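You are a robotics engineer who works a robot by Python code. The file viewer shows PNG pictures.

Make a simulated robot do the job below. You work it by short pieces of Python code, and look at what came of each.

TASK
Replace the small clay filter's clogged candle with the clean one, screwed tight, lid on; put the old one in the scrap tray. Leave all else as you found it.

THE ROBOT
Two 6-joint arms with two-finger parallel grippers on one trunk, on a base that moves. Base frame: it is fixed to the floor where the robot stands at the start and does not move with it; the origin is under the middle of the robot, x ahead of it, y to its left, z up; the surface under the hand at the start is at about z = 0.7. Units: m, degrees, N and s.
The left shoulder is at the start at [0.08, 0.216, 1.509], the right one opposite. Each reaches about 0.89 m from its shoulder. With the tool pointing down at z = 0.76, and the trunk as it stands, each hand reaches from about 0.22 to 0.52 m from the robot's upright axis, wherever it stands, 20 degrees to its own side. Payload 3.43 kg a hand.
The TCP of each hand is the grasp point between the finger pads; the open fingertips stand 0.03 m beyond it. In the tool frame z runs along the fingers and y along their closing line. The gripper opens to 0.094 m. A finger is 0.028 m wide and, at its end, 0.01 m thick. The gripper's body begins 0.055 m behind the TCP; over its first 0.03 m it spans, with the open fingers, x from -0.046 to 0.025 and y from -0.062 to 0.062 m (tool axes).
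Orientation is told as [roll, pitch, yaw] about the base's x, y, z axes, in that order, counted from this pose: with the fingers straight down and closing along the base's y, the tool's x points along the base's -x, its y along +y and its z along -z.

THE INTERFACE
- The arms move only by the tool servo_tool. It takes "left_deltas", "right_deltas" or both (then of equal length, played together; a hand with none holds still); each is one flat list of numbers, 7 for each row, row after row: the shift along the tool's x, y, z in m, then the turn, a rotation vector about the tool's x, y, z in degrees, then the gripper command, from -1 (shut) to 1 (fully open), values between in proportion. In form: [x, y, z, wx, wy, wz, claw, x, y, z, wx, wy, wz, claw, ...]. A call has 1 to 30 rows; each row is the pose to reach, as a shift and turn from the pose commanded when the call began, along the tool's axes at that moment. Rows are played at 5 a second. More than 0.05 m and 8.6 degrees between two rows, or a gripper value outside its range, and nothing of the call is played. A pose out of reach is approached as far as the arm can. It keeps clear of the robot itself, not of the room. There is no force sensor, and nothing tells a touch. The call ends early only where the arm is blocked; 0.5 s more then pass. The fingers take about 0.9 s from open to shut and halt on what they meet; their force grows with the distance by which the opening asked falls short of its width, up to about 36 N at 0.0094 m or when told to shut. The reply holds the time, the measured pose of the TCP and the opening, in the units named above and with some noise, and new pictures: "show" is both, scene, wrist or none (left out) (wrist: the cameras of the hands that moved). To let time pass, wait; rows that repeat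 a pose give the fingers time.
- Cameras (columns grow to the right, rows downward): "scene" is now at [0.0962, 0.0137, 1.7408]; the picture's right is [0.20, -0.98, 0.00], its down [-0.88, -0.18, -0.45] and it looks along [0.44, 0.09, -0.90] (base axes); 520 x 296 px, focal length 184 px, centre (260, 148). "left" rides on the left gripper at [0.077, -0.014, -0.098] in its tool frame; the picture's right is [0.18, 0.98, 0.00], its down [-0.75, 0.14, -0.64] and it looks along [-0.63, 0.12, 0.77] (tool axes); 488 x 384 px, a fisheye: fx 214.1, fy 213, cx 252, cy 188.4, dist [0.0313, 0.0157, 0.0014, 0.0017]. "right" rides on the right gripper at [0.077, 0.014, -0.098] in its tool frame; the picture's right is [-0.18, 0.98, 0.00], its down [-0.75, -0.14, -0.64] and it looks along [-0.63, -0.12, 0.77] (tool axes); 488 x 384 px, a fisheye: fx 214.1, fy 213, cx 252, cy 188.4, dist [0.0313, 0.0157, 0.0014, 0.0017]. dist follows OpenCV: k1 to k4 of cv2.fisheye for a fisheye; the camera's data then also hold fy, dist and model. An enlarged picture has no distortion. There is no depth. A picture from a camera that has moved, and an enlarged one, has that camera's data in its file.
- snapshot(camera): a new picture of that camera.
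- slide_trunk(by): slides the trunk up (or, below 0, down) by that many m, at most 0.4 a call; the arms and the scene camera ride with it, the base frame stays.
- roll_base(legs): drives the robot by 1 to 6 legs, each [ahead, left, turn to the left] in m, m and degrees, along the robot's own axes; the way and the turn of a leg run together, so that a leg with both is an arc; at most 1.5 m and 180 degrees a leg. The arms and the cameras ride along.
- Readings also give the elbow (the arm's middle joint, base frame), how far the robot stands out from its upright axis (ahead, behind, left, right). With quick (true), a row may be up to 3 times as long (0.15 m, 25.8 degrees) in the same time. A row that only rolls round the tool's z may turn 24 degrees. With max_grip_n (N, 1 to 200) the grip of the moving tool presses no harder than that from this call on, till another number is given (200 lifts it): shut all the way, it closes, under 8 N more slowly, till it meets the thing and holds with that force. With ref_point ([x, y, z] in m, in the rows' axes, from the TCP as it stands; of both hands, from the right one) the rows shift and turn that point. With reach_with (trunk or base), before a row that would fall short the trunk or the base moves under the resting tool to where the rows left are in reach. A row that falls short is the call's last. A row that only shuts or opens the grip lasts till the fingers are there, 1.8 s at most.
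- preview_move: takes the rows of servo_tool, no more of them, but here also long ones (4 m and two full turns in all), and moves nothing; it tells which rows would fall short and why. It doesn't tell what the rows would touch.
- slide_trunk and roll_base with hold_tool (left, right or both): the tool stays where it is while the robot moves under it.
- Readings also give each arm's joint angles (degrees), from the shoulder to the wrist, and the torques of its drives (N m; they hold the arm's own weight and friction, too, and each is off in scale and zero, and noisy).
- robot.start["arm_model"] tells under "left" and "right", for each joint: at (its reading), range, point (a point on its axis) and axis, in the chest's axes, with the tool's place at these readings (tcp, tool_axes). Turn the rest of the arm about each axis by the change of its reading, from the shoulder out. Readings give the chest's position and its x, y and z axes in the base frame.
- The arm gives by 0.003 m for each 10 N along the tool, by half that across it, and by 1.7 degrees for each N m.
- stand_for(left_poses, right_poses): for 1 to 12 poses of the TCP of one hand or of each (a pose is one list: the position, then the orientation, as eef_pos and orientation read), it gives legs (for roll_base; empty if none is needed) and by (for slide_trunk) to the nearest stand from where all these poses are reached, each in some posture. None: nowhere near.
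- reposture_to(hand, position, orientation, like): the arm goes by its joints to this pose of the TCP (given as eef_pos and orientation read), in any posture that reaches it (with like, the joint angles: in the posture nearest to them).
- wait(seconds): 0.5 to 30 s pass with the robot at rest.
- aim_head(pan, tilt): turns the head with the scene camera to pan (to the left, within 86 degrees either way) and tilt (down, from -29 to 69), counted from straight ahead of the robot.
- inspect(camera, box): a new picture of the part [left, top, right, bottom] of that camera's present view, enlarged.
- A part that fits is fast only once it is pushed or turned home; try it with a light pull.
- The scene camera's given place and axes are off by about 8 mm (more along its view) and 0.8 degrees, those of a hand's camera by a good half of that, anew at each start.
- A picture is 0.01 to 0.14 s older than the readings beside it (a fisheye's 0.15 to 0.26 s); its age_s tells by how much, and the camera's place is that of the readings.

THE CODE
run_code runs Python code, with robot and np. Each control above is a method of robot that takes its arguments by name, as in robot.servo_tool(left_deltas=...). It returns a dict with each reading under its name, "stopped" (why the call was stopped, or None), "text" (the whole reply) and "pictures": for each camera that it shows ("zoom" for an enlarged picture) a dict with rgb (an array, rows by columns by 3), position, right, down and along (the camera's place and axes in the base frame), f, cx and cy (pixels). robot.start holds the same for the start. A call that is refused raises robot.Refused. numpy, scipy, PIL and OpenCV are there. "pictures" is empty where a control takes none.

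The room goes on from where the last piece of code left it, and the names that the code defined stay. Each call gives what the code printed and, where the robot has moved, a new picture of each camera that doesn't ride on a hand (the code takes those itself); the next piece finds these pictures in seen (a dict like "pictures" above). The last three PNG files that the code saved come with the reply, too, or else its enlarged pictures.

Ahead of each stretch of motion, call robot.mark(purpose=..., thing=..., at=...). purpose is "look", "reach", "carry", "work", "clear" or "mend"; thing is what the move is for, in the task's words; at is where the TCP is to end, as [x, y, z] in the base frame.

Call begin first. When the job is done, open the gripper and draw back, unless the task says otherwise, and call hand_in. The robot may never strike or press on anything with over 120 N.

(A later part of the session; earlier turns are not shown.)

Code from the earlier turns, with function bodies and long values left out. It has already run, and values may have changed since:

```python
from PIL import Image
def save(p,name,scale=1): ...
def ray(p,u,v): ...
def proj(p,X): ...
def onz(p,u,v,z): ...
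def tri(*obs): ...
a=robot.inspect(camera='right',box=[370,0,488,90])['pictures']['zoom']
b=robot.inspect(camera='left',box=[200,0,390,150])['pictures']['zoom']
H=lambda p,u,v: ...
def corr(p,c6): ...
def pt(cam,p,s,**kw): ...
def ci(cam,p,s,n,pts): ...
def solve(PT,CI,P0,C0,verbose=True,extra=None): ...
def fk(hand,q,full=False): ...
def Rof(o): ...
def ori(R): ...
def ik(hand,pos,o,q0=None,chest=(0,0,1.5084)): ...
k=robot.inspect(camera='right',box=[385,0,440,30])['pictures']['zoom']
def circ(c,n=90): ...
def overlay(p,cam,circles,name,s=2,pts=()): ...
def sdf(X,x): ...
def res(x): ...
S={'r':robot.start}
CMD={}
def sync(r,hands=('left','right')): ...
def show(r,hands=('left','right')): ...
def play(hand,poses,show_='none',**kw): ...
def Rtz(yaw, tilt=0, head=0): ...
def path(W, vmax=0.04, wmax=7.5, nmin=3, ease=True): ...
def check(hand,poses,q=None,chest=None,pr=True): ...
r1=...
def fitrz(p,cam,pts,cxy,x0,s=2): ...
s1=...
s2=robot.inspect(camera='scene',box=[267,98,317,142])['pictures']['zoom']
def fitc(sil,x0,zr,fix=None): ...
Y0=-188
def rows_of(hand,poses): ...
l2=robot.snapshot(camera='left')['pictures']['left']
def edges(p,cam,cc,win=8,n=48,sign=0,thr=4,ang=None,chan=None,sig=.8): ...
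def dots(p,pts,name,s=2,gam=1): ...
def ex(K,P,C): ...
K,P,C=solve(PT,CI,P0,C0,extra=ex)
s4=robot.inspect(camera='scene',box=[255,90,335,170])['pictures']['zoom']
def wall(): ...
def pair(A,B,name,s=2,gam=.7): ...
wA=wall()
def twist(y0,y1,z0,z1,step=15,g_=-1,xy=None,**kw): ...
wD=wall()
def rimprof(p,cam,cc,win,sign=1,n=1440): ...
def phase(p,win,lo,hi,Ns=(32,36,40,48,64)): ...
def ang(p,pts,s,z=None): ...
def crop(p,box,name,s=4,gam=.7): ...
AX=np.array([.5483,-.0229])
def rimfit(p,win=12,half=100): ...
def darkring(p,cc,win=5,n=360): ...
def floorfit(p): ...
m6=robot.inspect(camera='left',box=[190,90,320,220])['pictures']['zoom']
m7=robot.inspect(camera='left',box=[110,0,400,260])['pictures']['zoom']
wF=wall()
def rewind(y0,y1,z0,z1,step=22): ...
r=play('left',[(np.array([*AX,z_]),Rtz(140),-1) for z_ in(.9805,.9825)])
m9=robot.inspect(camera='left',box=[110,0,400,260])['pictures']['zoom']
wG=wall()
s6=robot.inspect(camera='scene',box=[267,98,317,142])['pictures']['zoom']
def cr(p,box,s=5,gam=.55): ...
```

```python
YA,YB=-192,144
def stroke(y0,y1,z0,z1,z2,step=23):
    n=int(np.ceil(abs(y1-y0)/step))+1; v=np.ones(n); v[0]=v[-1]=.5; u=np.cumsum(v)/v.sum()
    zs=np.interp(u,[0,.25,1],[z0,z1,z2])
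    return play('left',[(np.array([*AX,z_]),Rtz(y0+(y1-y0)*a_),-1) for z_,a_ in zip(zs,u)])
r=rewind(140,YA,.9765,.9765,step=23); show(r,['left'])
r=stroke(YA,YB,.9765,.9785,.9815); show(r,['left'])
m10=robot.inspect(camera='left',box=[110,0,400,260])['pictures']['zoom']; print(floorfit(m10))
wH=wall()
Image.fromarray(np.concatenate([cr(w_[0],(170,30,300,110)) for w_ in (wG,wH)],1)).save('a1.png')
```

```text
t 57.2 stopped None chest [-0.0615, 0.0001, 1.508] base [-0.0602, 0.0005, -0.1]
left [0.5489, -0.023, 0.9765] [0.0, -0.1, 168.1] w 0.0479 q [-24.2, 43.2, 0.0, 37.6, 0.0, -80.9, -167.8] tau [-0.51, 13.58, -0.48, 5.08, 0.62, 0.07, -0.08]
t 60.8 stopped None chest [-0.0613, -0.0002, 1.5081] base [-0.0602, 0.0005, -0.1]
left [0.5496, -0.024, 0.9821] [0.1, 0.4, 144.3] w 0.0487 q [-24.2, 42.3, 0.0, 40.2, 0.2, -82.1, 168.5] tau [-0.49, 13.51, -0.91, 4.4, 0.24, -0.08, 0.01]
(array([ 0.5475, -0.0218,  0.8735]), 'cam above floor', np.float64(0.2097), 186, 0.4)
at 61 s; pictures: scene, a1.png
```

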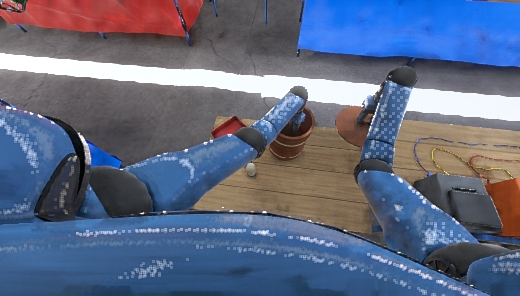

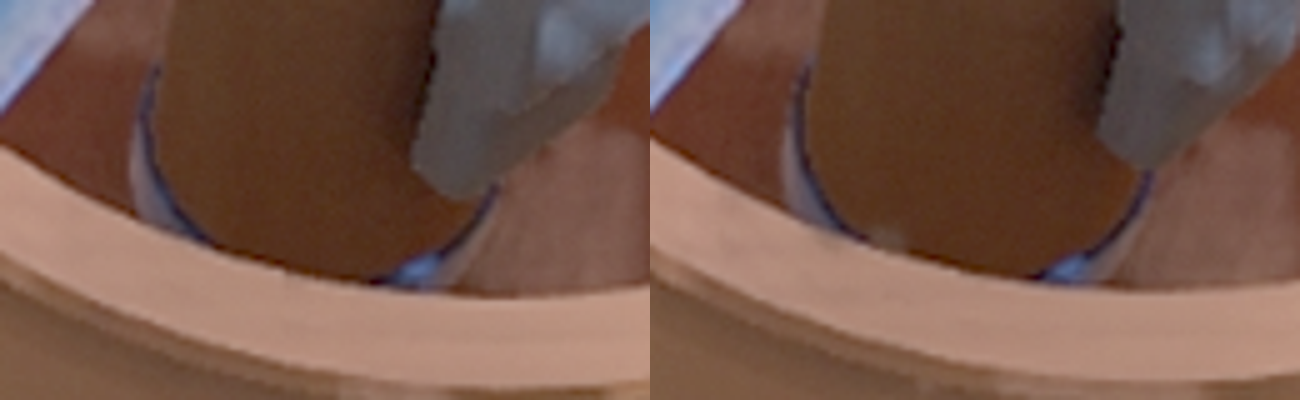

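```python
r=robot.wait(seconds=.5); show(r,['left'])
m11=robot.inspect(camera='left',box=[190,90,320,220])['pictures']['zoom']; pair(m6,m11,'a1.png',1.6)
m12=robot.inspect(camera='left',box=[110,0,400,260])['pictures']['zoom']; pair(m9,m12,'a2.png',1.6); print(floorfit(m12))
wI=wall(); 
Image.fromarray(np.concatenate([np.concatenate([cr(w_[0],(170,30,300,110)) for w_ in (wA,wI)],1),np.concatenate([cr(w_[1],(240,290,370,420),5,.6) for w_ in(wG,wI)],1)],0)).save('a3.png')
```

```text
t 61.3 stopped None chest [-0.0614, -0.0002, 1.508] base [-0.0602, 0.0005, -0.1]
left [0.5495, -0.0241, 0.9821] [0.0, 0.4, 144.0] w 0.0487 q [-24.3, 42.3, 0.0, 40.3, 0.1, -82.1, 168.3] tau [-0.5, 13.46, -0.59, 4.24, 0.45, -0.04, -0.13]
(array([ 0.5475, -0.022 ,  0.8736]), 'cam above floor', np.float64(0.2101), 201, 0.33)
at 61 s; pictures: scene, a1.png, a2.png, a3.png
```

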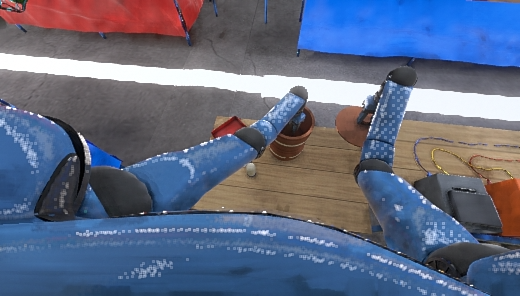

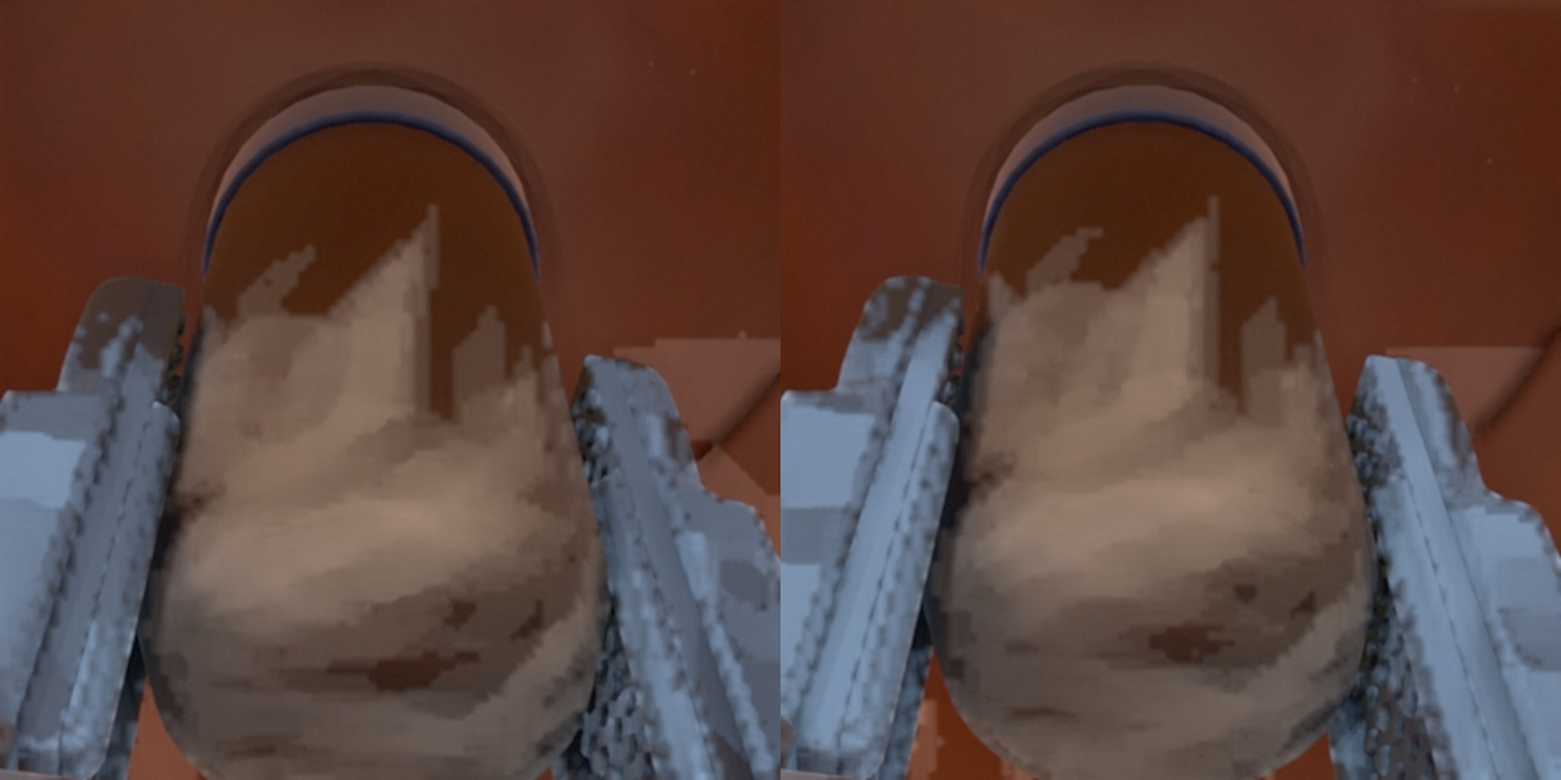

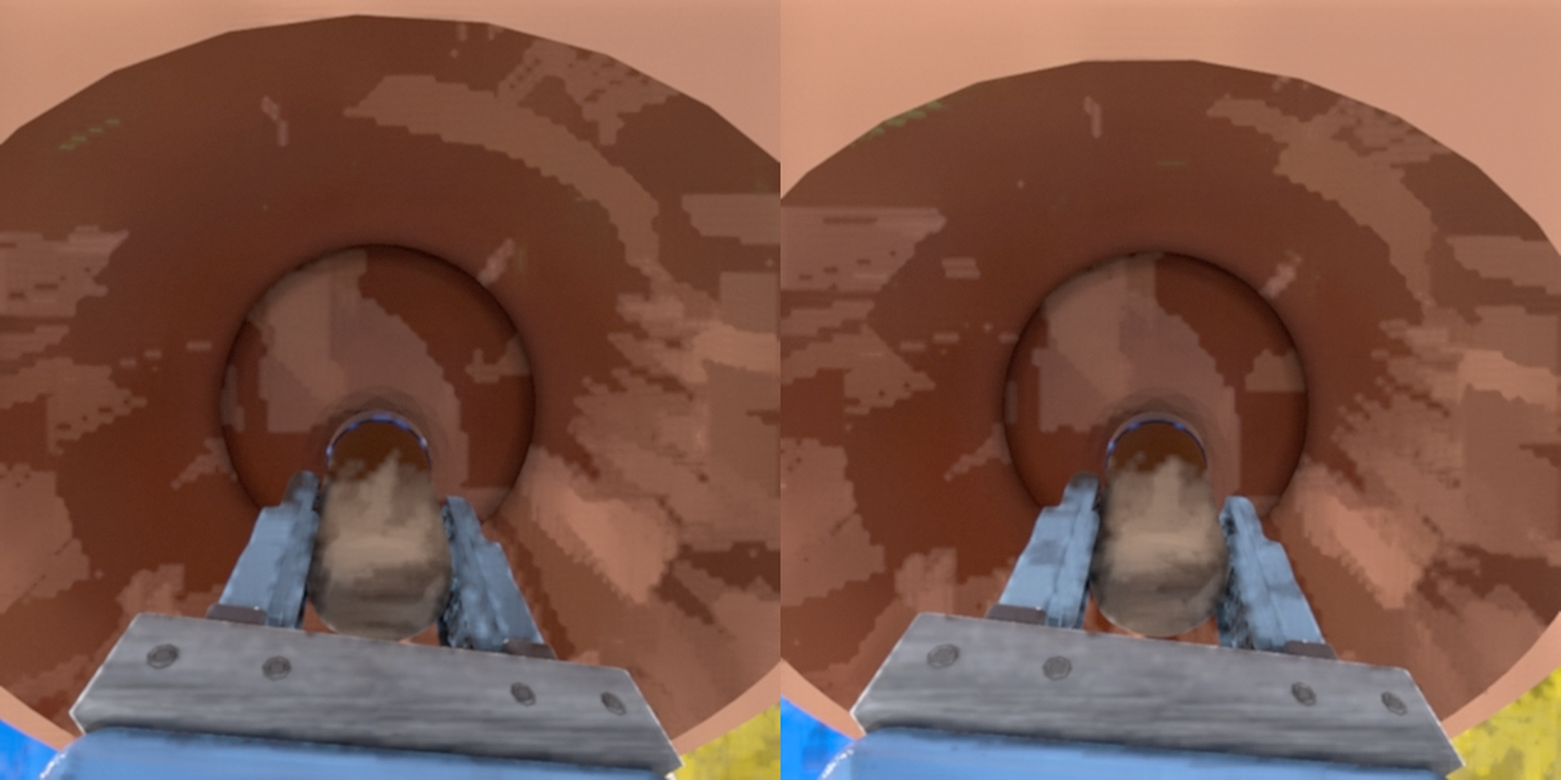

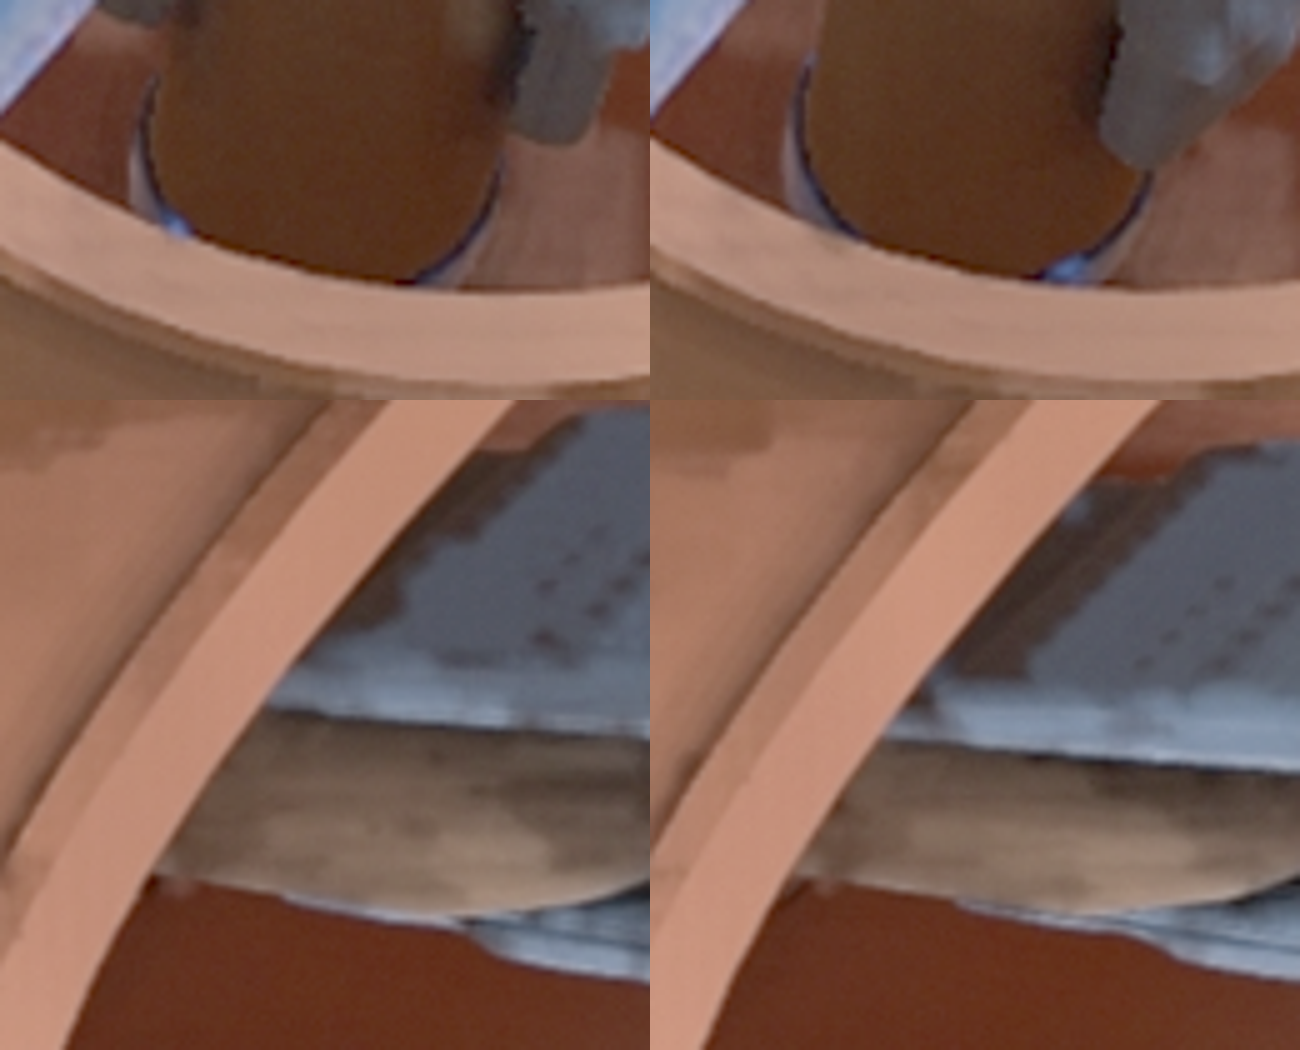

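```python
r=play('left',[(np.array([*AX,z_]),Rtz(YB),-1) for z_ in(.9835,.9865,.9875)]); show(r,['left'])
m13=robot.inspect(camera='left',box=[190,90,320,220])['pictures']['zoom']; pair(m11,m13,'a1.png',1.6)
wJ=wall(); Image.fromarray(np.concatenate([cr(w_[0],(170,30,300,110)) for w_ in (wI,wJ)],1)).save('a3.png')
```

```text
t 62.1 stopped None chest [-0.0614, -0.0004, 1.508] base [-0.0603, 0.0005, -0.1]
left [0.5492, -0.0242, 0.9862] [0.1, 0.3, 144.0] w 0.0487 q [-24.2, 41.5, 0.0, 42.6, 0.2, -83.7, 168.2] tau [0.75, 15.09, -0.59, 5.46, 0.16, -0.02, -0.1]
at 62 s; pictures: scene, a1.png, a3.png
```

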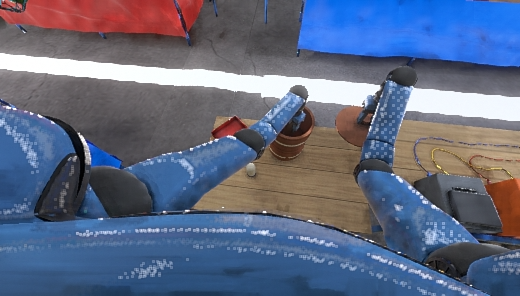

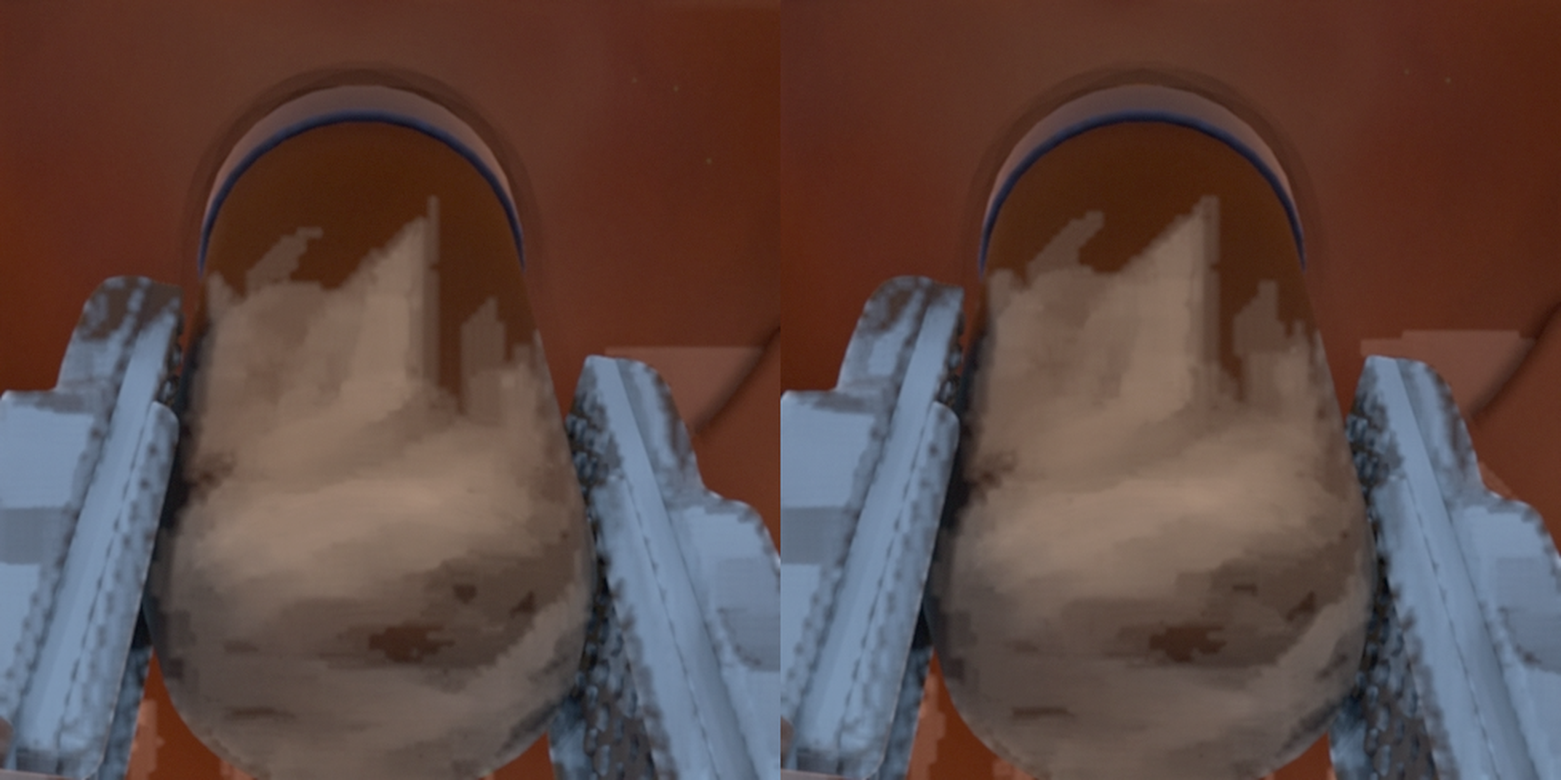

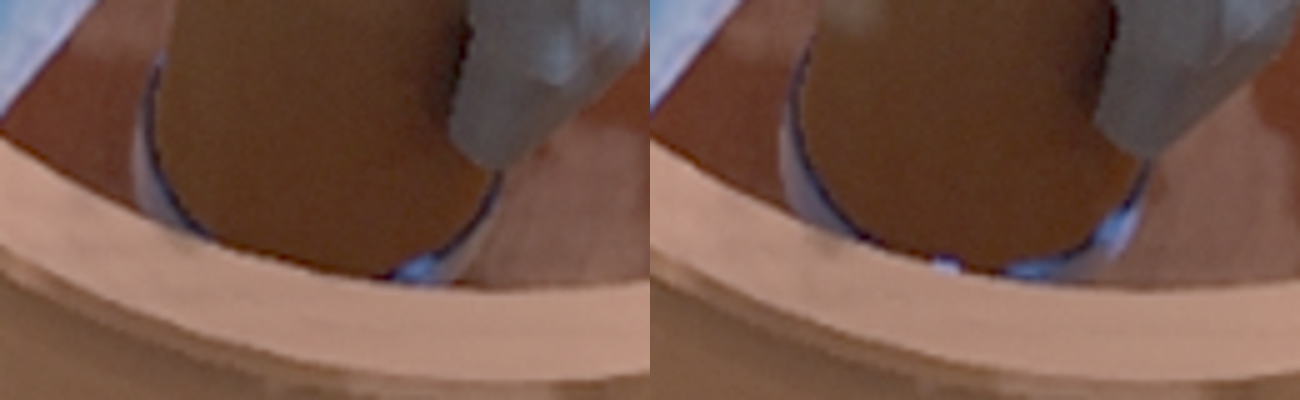

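```python
robot.mark(purpose='carry',thing='clogged candle',at=[.58,.33,.77])
r=play('left',[(np.array([*AX,z_]),Rtz(YB),-1) for z_ in(.990,.994,.998)]); show(r,['left'])
if r['left_joint torques'][3]<7.5 and r['left_eef_pos'][2]>.995:
    ps=path([[*AX,.998,YB,0,0,-1],[*AX,1.143,YB,0,0,-1]],vmax=.025); print(check('left',ps[-1:]))
    r=play('left',ps); show(r,['left'])
    n1=robot.inspect(camera='right',box=[400,60,488,260])['pictures']['zoom']; save(n1,'n1.png',2)
    n2=robot.inspect(camera='left',box=[190,50,320,220])['pictures']['zoom']; pair(n2,n2,'n2.png',1.6,.55)
    n3=robot.inspect(camera='scene',box=[267,98,317,142])['pictures']['zoom']; pair(n3,n3,'n3.png',2,.55)
```

```text
t 63.1 stopped None chest [-0.0608, -0.0004, 1.5078] base [-0.0602, 0.0005, -0.1]
left [0.5475, -0.0249, 0.9974] [0.1, 0.3, 144.0] w 0.0487 q [-24.3, 40.8, 0.0, 46.0, 0.2, -86.5, 168.3] tau [0.25, 15.33, -1.0, 5.45, 0.08, -0.02, 0.0]
[ 0.548 -0.023  1.143] [ -24.2   42.4   69.2    0.  -111.6  168.2] 
[[ -24.2   42.4    0.    69.2    0.  -111.6  168.2]]
t 65.1 stopped None chest [-0.0608, -0.0005, 1.5078] base [-0.0602, 0.0005, -0.1]
left [0.5484, -0.0232, 1.143] [0.2, 0.2, 144.0] w 0.0487 q [-24.2, 42.4, 0.0, 69.4, 0.2, -111.5, 168.2] tau [0.34, 15.72, -1.05, 5.49, 0.05, 0.03, -0.07]
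at 65 s; pictures: scene, n1.png, n2.png, n3.png
```

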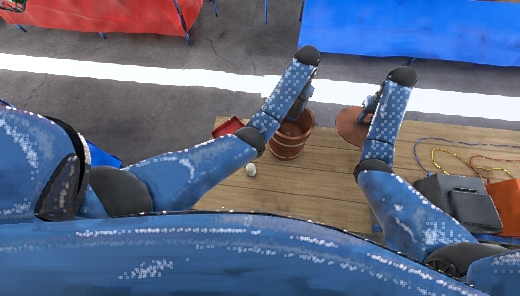

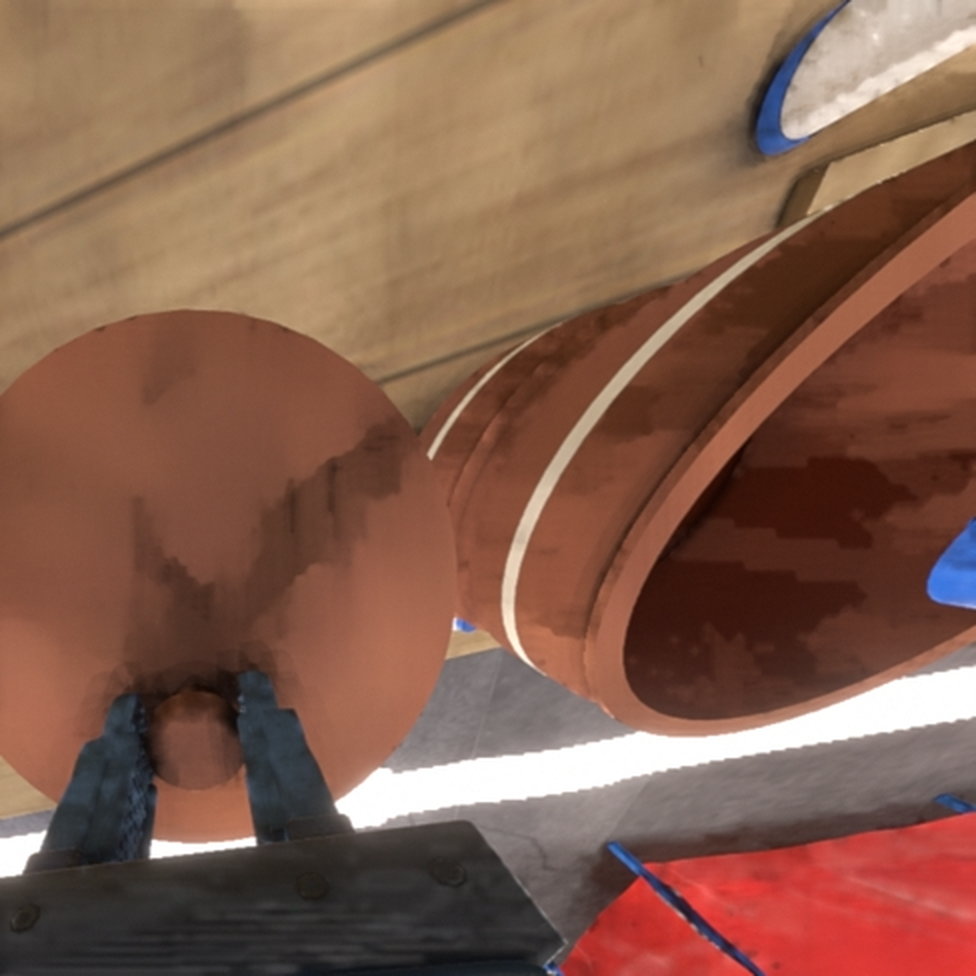

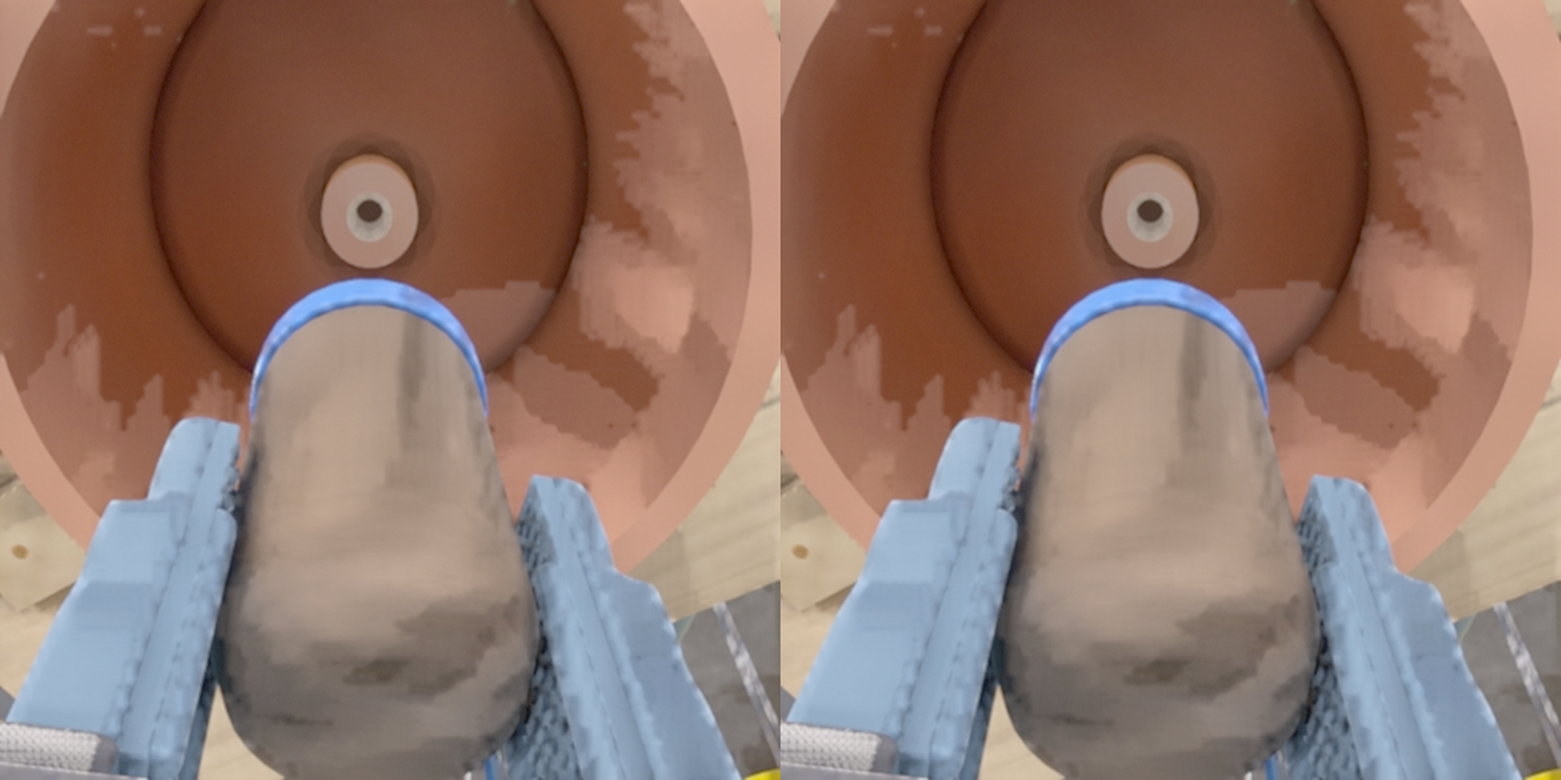

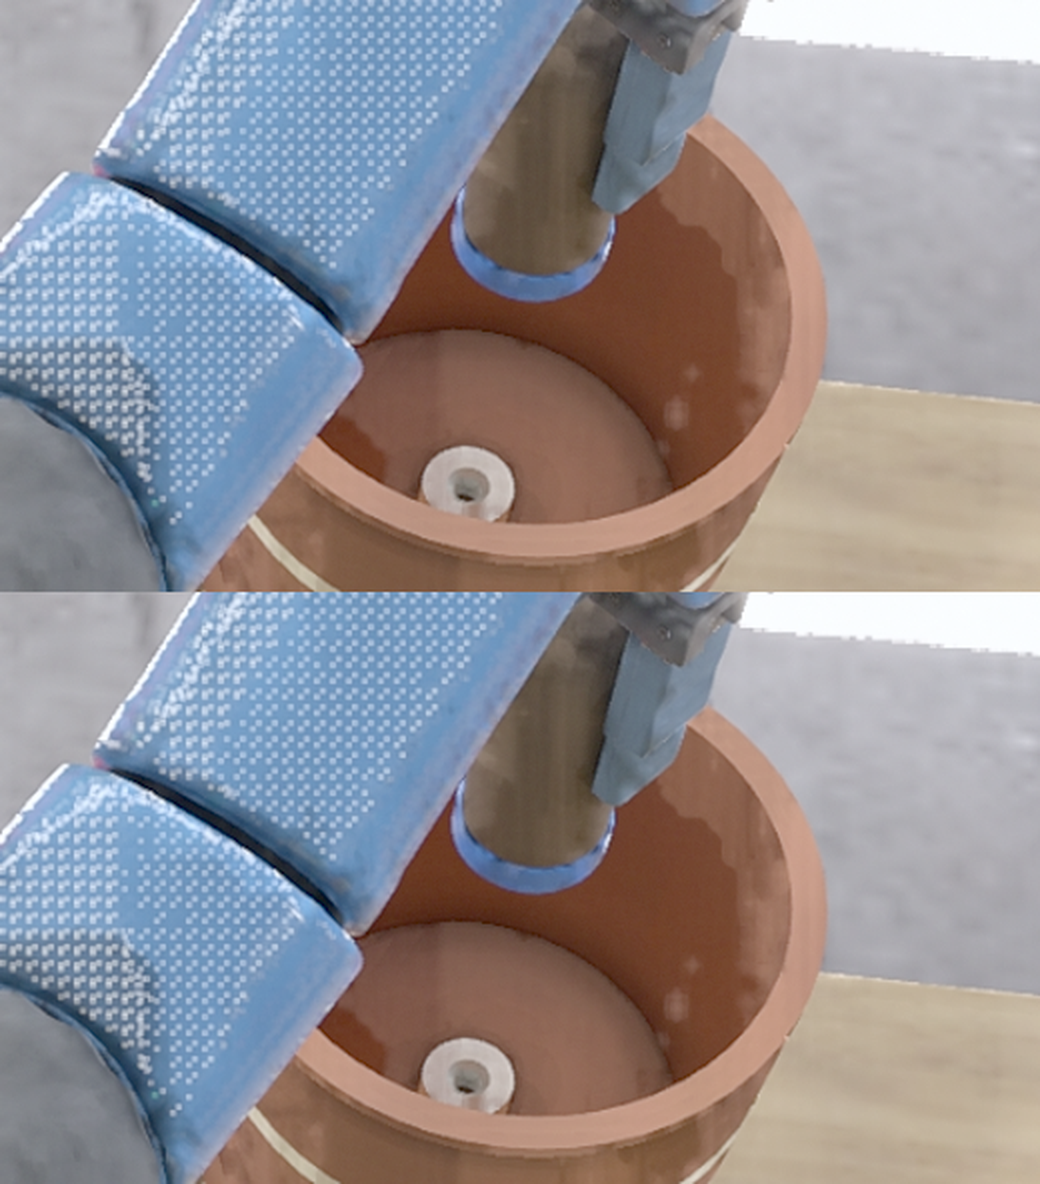

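```python
r=robot.wait(seconds=.5); show(r,['left']); RB=r
n2=robot.inspect(camera='left',box=[190,50,320,220])['pictures']['zoom']
n4=robot.inspect(camera='left',box=[225,60,285,120])['pictures']['zoom']; save({'rgb':(255*(n4['rgb']/255.)**.6).astype(np.uint8)},'n4.png',2)
n5=robot.inspect(camera='scene',box=[278,122,300,140])['pictures']['zoom']; save({'rgb':(255*(n5['rgb']/255.)**.6).astype(np.uint8)},'n5.png',2)
n6=robot.inspect(camera='left',box=[30,0,200,170])['pictures']['zoom']; save(n6,'n6.png',2)
cl=lambda p:corr(p,K['left']); cR=lambda p:corr(p,K['right']); cs_=lambda p:corr(p,K['scene'])
TR={}
TR['A']=tri(H(cl(b),200,715),H(cl(l2),278,80),H(cs_(s1),181,292))
TR['B']=tri(H(cl(b),362,897),H(cl(l2),160,20),H(cR(r1),784,240),H(cs_(s4),77,191))
TR['C']=tri(H(cl(b),672,655),H(cl(l2),116,172),H(cR(r1),868,128))
TR['D']=tri(H(cl(b),532,379),H(cl(l2),208,230),H(cR(r1),797,54),H(cR(k),680,860))
for n in TR: print(n,TR[n])
```

```text
t 65.6 stopped None chest [-0.0608, -0.0004, 1.5078] base [-0.0602, 0.0005, -0.1]
left [0.5485, -0.0233, 1.1428] [0.1, 0.2, 144.0] w 0.0487 q [-24.2, 42.4, 0.0, 69.3, 0.2, -111.5, 168.2] tau [0.21, 15.09, -0.52, 5.8, 0.1, 0.03, -0.01]
A (array([0.6328, 0.2173, 0.7202]), [0.0014, 0.0073, 0.0065])
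B (array([0.7167, 0.3349, 0.7334]), [0.0019, 0.0017, 0.0018, 0.0008])
C (array([0.5618, 0.4543, 0.7307]), [0.0031, 0.0033, 0.0018])
D (array([0.4748, 0.3313, 0.7404]), [0.0034, 0.0051, 0.0027, 0.0049])
at 66 s; pictures: scene, n4.png, n5.png, n6.png
```

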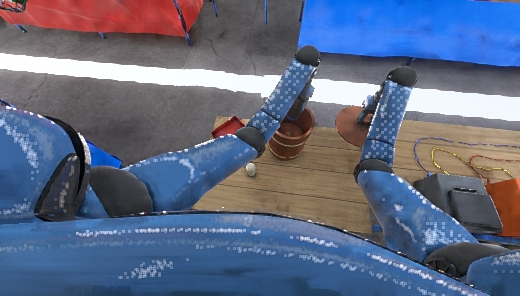

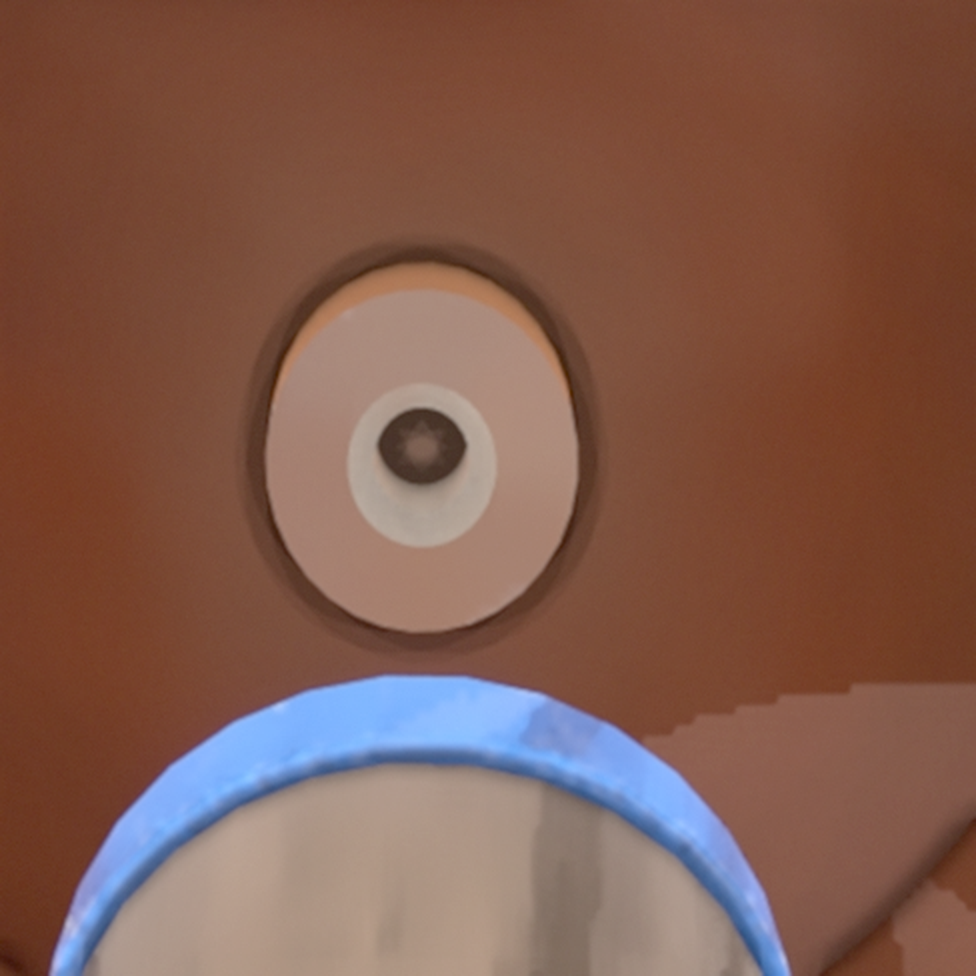

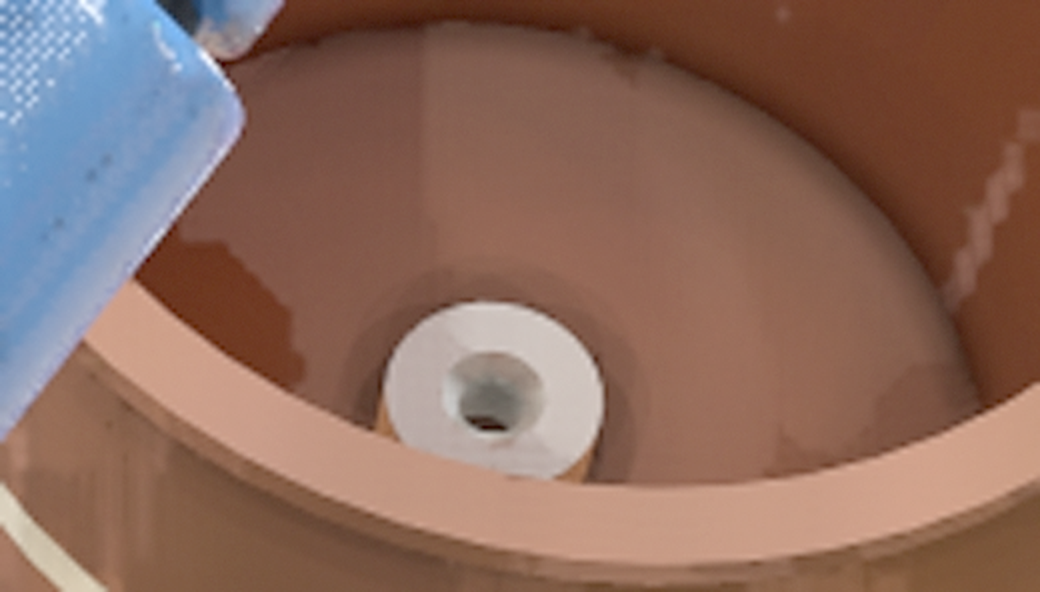

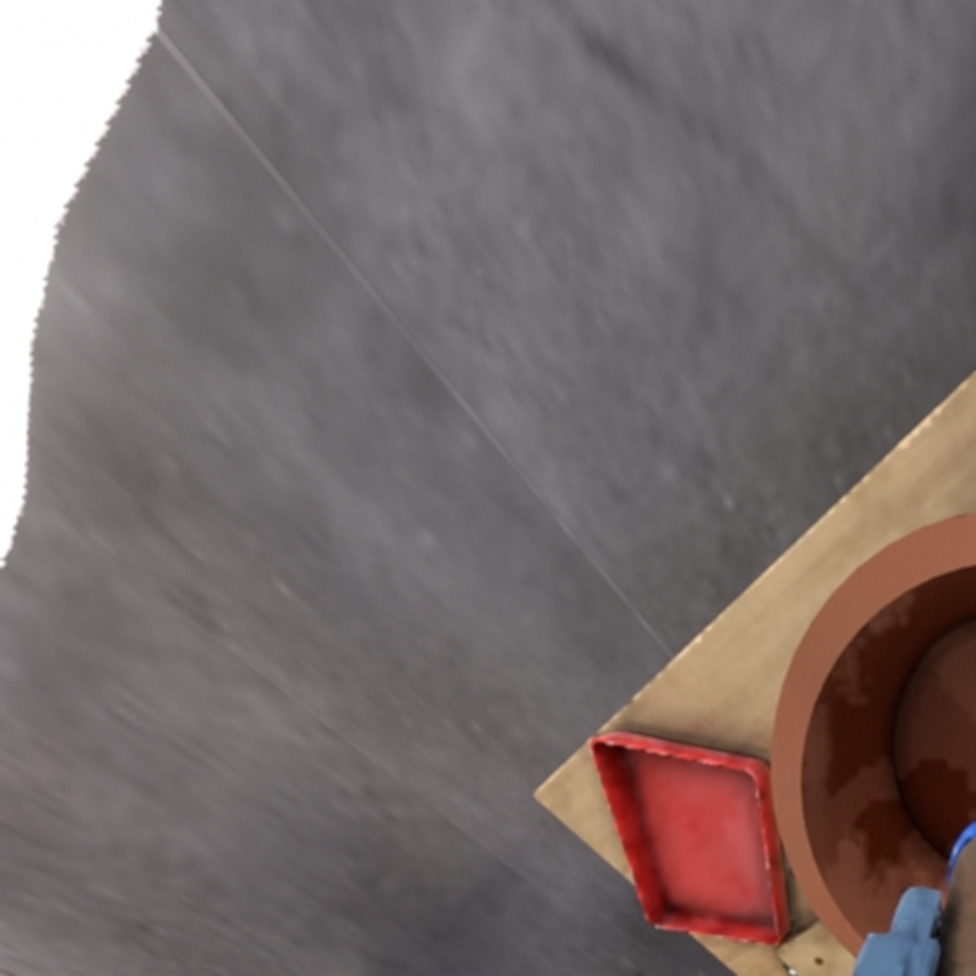

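```python
BOSS,er=tri(H(cl(n4),422,464),H(cs_(n5),494,392)); print('boss',BOSS,er)
print('boss by axis',onz(cl(n4),211,232,.893),'r',np.linalg.norm(onz(cl(n4),266/2,232,.893)-onz(cl(n4),578/2,232,.893))/2,np.linalg.norm(onz(cl(n4),347/2,232,.893)-onz(cl(n4),497/2,232,.893))/2,np.linalg.norm(onz(cl(n4),378/2,223,.885)-onz(cl(n4),467/2,223,.885))/2)
TILT=62; FOOT=np.array([.642,.338,.706+.0274*np.sin(np.radians(TILT))+.002])
HD=np.degrees(np.arctan2(FOOT[1]-.2156,FOOT[0]-.019)); dvec=Rtz(0,TILT,HD)[:,2]; PL=FOOT-.084*dvec; YT=HD+170; DT=.22
print(HD,PL,dvec)
W=[[*AX,1.143,YB,0,0,-1],[.556,.08,1.140,YB+11,4,-12,-1],[.562,.20,1.115,YB+23,25,0,-1],[PL[0],PL[1],PL[2]+DT+.05,YT,TILT,HD,-1]]
ps=path(W); Q=check('left',ps)
print(robot.preview_move(left_deltas=rows_of('left',ps))['text'])
print(ik('left',PL,ori(Rtz(YT,TILT,HD)),Q[-1],(-.061,0,1.508-DT)))
```

```text
boss [ 0.5485 -0.0223  0.8926] [0.0004, 0.0004]
boss by axis [ 0.5485 -0.0227  0.893 ] r 0.017916239958509404 0.008613576570217689 0.005207607064543263
11.115254291144426 [0.5692 0.3237 0.7716] [ 0.8664  0.1702 -0.4695]
[ 0.55  -0.003  1.143] [ -22.4   41.1   71.5   -0.  -112.5  168.5] 
[0.553 0.036 1.142] [ -18.7   38.5   76.3   -0.2 -113.3  168.9] 
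[0.556 0.074 1.14 ] [ -14.8   35.7   81.    -0.2 -113.   169.1] 
[0.558 0.113 1.136] [ -10.7   32.2   86.2   -0.  -110.8  169.1] 
[0.56  0.15  1.129] [  -7.    27.6   91.9   -0.1 -105.6  168.8] 
[0.561 0.18  1.121] [ -3.9  23.1  96.3  -0.6 -98.9 168.7] 
[0.563 0.209 1.112] [ -0.9  18.9  99.2  -0.8 -90.9 168.7] 
[0.564 0.237 1.101] [  2.   14.9 100.7  -0.8 -81.7 168.9] 
[0.565 0.263 1.088] [  4.7  11.2 100.7  -0.8 -71.2 169.1] 
[0.567 0.286 1.074] [  7.1   8.   99.2  -0.7 -59.6 169.4] 
[0.568 0.306 1.059] [  9.3   5.4  96.1  -0.5 -47.  169.7] 
[0.569 0.318 1.048] [ 10.6   4.2  92.9  -0.2 -37.6 169.9] 
[0.569 0.324 1.042] [ 11.2   3.7  91.    0.1 -32.7 169.9] 
every row is in reach
(array([ 11.1,   4.7,   0. ,  80.8,  -0. , -23.4, 170. ]), 0.0)
at 66 s; pictures: scene
```

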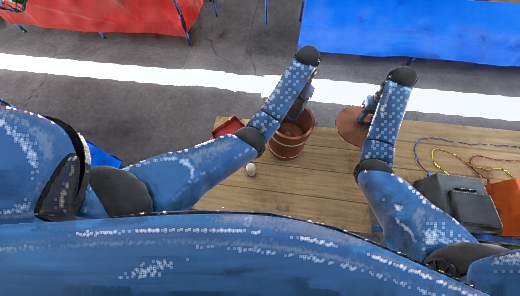

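```python
robot.mark(purpose='carry',thing='clogged candle to the scrap tray',at=list(PL))
r=play('left',ps); show(r,['left'])
if not r['stopped']:
    z_before=r['chest position'][2]
    r=robot.slide_trunk(by=-DT); S['r']=r; show(r)
    for hd_ in CMD: CMD[hd_]=(CMD[hd_][0]-[0,0,DT],CMD[hd_][1])
    print(CMD['left'][0],ori(CMD['left'][1]),CMD['right'][0])
    p1=robot.inspect(camera='left',box=[90,0,420,300])['pictures']['zoom']; save(p1,'p1.png',2)
    p2=robot.inspect(camera='scene',box=[160,60,300,170])['pictures']['zoom']; save(p2,'p2.png',2)
```

```text
t 68.6 stopped None chest [-0.0609, -0.0002, 1.5078] base [-0.0602, 0.0005, -0.1]
left [0.5712, 0.3239, 1.0407] [-17.7, 60.2, 171.2] w 0.0484 q [11.1, 4.1, 0.0, 90.4, -0.2, -32.6, 170.4] tau [-0.3, 9.54, -0.45, 7.47, -0.14, 1.07, 0.02]
t 71.8 stopped None chest [-0.0618, -0.0003, 1.2889] base [-0.0602, 0.0005, -0.1]
left [0.5703, 0.3235, 0.8206] [-17.6, 60.1, 171.2] w 0.0484 q [11.1, 4.1, 0.0, 90.4, -0.2, -32.6, 170.4] tau [0.33, 9.16, -0.45, 7.51, 0.04, 1.23, -0.06]
right [0.5539, -0.32, 0.8907] [-0.2, 0.2, 0.2] w 0.0356 q [10.9, 34.8, 0.0, 77.0, -0.2, -111.9, -11.2] tau [0.55, 23.23, 0.04, 9.63, 0.11, 0.05, -0.22]
[0.5692 0.3237 0.8216] [-18.0862  60.4045 170.5298] [ 0.555 -0.32   0.89 ]
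at 72 s; pictures: scene, p1.png, p2.png
```

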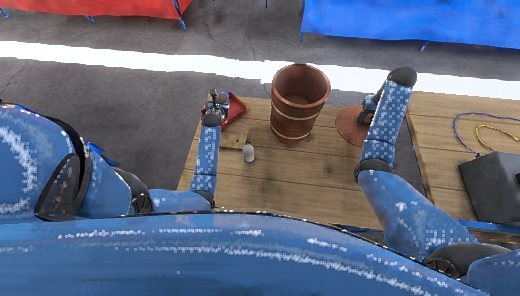

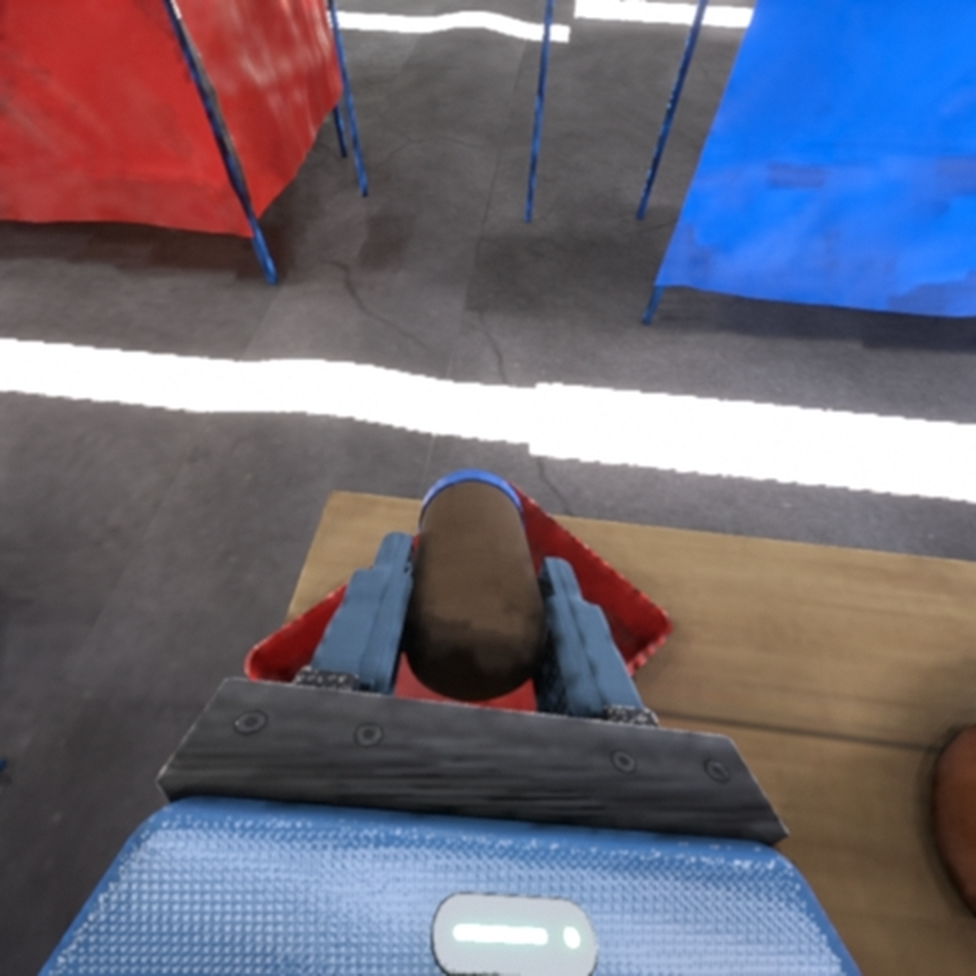

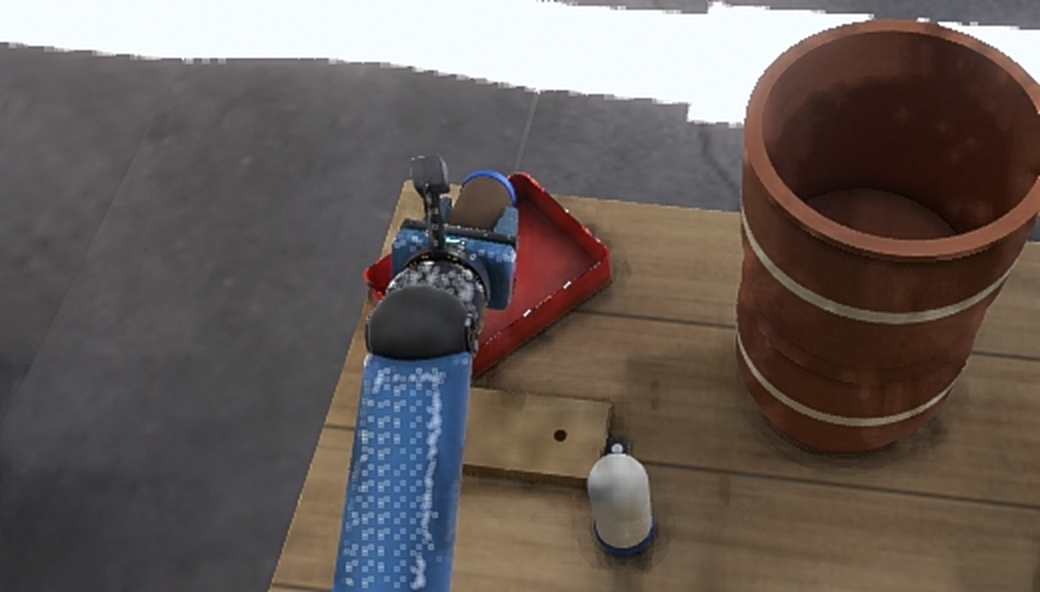

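```python
print('A',tri(H(cl(b),199,715),H(cl(p1),671,622),H(cs_(p2),610,250),H(cs_(s1),181,287)))
print('B',tri(H(cl(b),362,897),H(cs_(p2),521,173),H(cl(n6),591,738),H(cR(r1),784,240)))
print('C',tri(H(cl(b),672,655),H(cl(p1),245,666),H(cs_(p2),363,272),H(cR(r1),868,128)))
print('D',tri(H(cl(b),532,379),H(cl(n6),781,944),H(cR(k),684,860),H(cR(r1),797,54)))
print('table corner',tri(H(cl(b),548,906),H(cl(p1),332,491),H(cs_(p2),406,180),H(cl(n6),533,794)))
print('hole',tri(H(cl(b),278,158),H(cs_(p2),560,435),H(cR(a),474,636)))
p3=robot.inspect(camera='right',box=[380,0,488,200])['pictures']['zoom']; save(p3,'p3.png',2)
p4=robot.inspect(camera='scene',box=[195,85,255,135])['pictures']['zoom']; save(p4,'p4.png',2)
p5=robot.inspect(camera='scene',box=[232,135,266,170])['pictures']['zoom']; save(p5,'p5.png',2)
```

```text
A (array([0.6284, 0.2189, 0.7424]), [0.0018, 0.0026, 0.0023, 0.0014])
B (array([0.7156, 0.3336, 0.7359]), [0.0012, 0.0004, 0.0014, 0.0016])
C (array([0.5578, 0.4466, 0.7417]), [0.001, 0.0025, 0.0021, 0.0013])
D (array([0.4747, 0.3306, 0.7441]), [0.0033, 0.0021, 0.0034, 0.0042])
table corner (array([0.7186, 0.4712, 0.6942]), [0.0009, 0.001, 0.0001, 0.0005])
hole (array([0.4326, 0.2201, 0.7214]), [0.0002, 0.0006, 0.0006])
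at 72 s; pictures: p3.png, p4.png, p5.png
```

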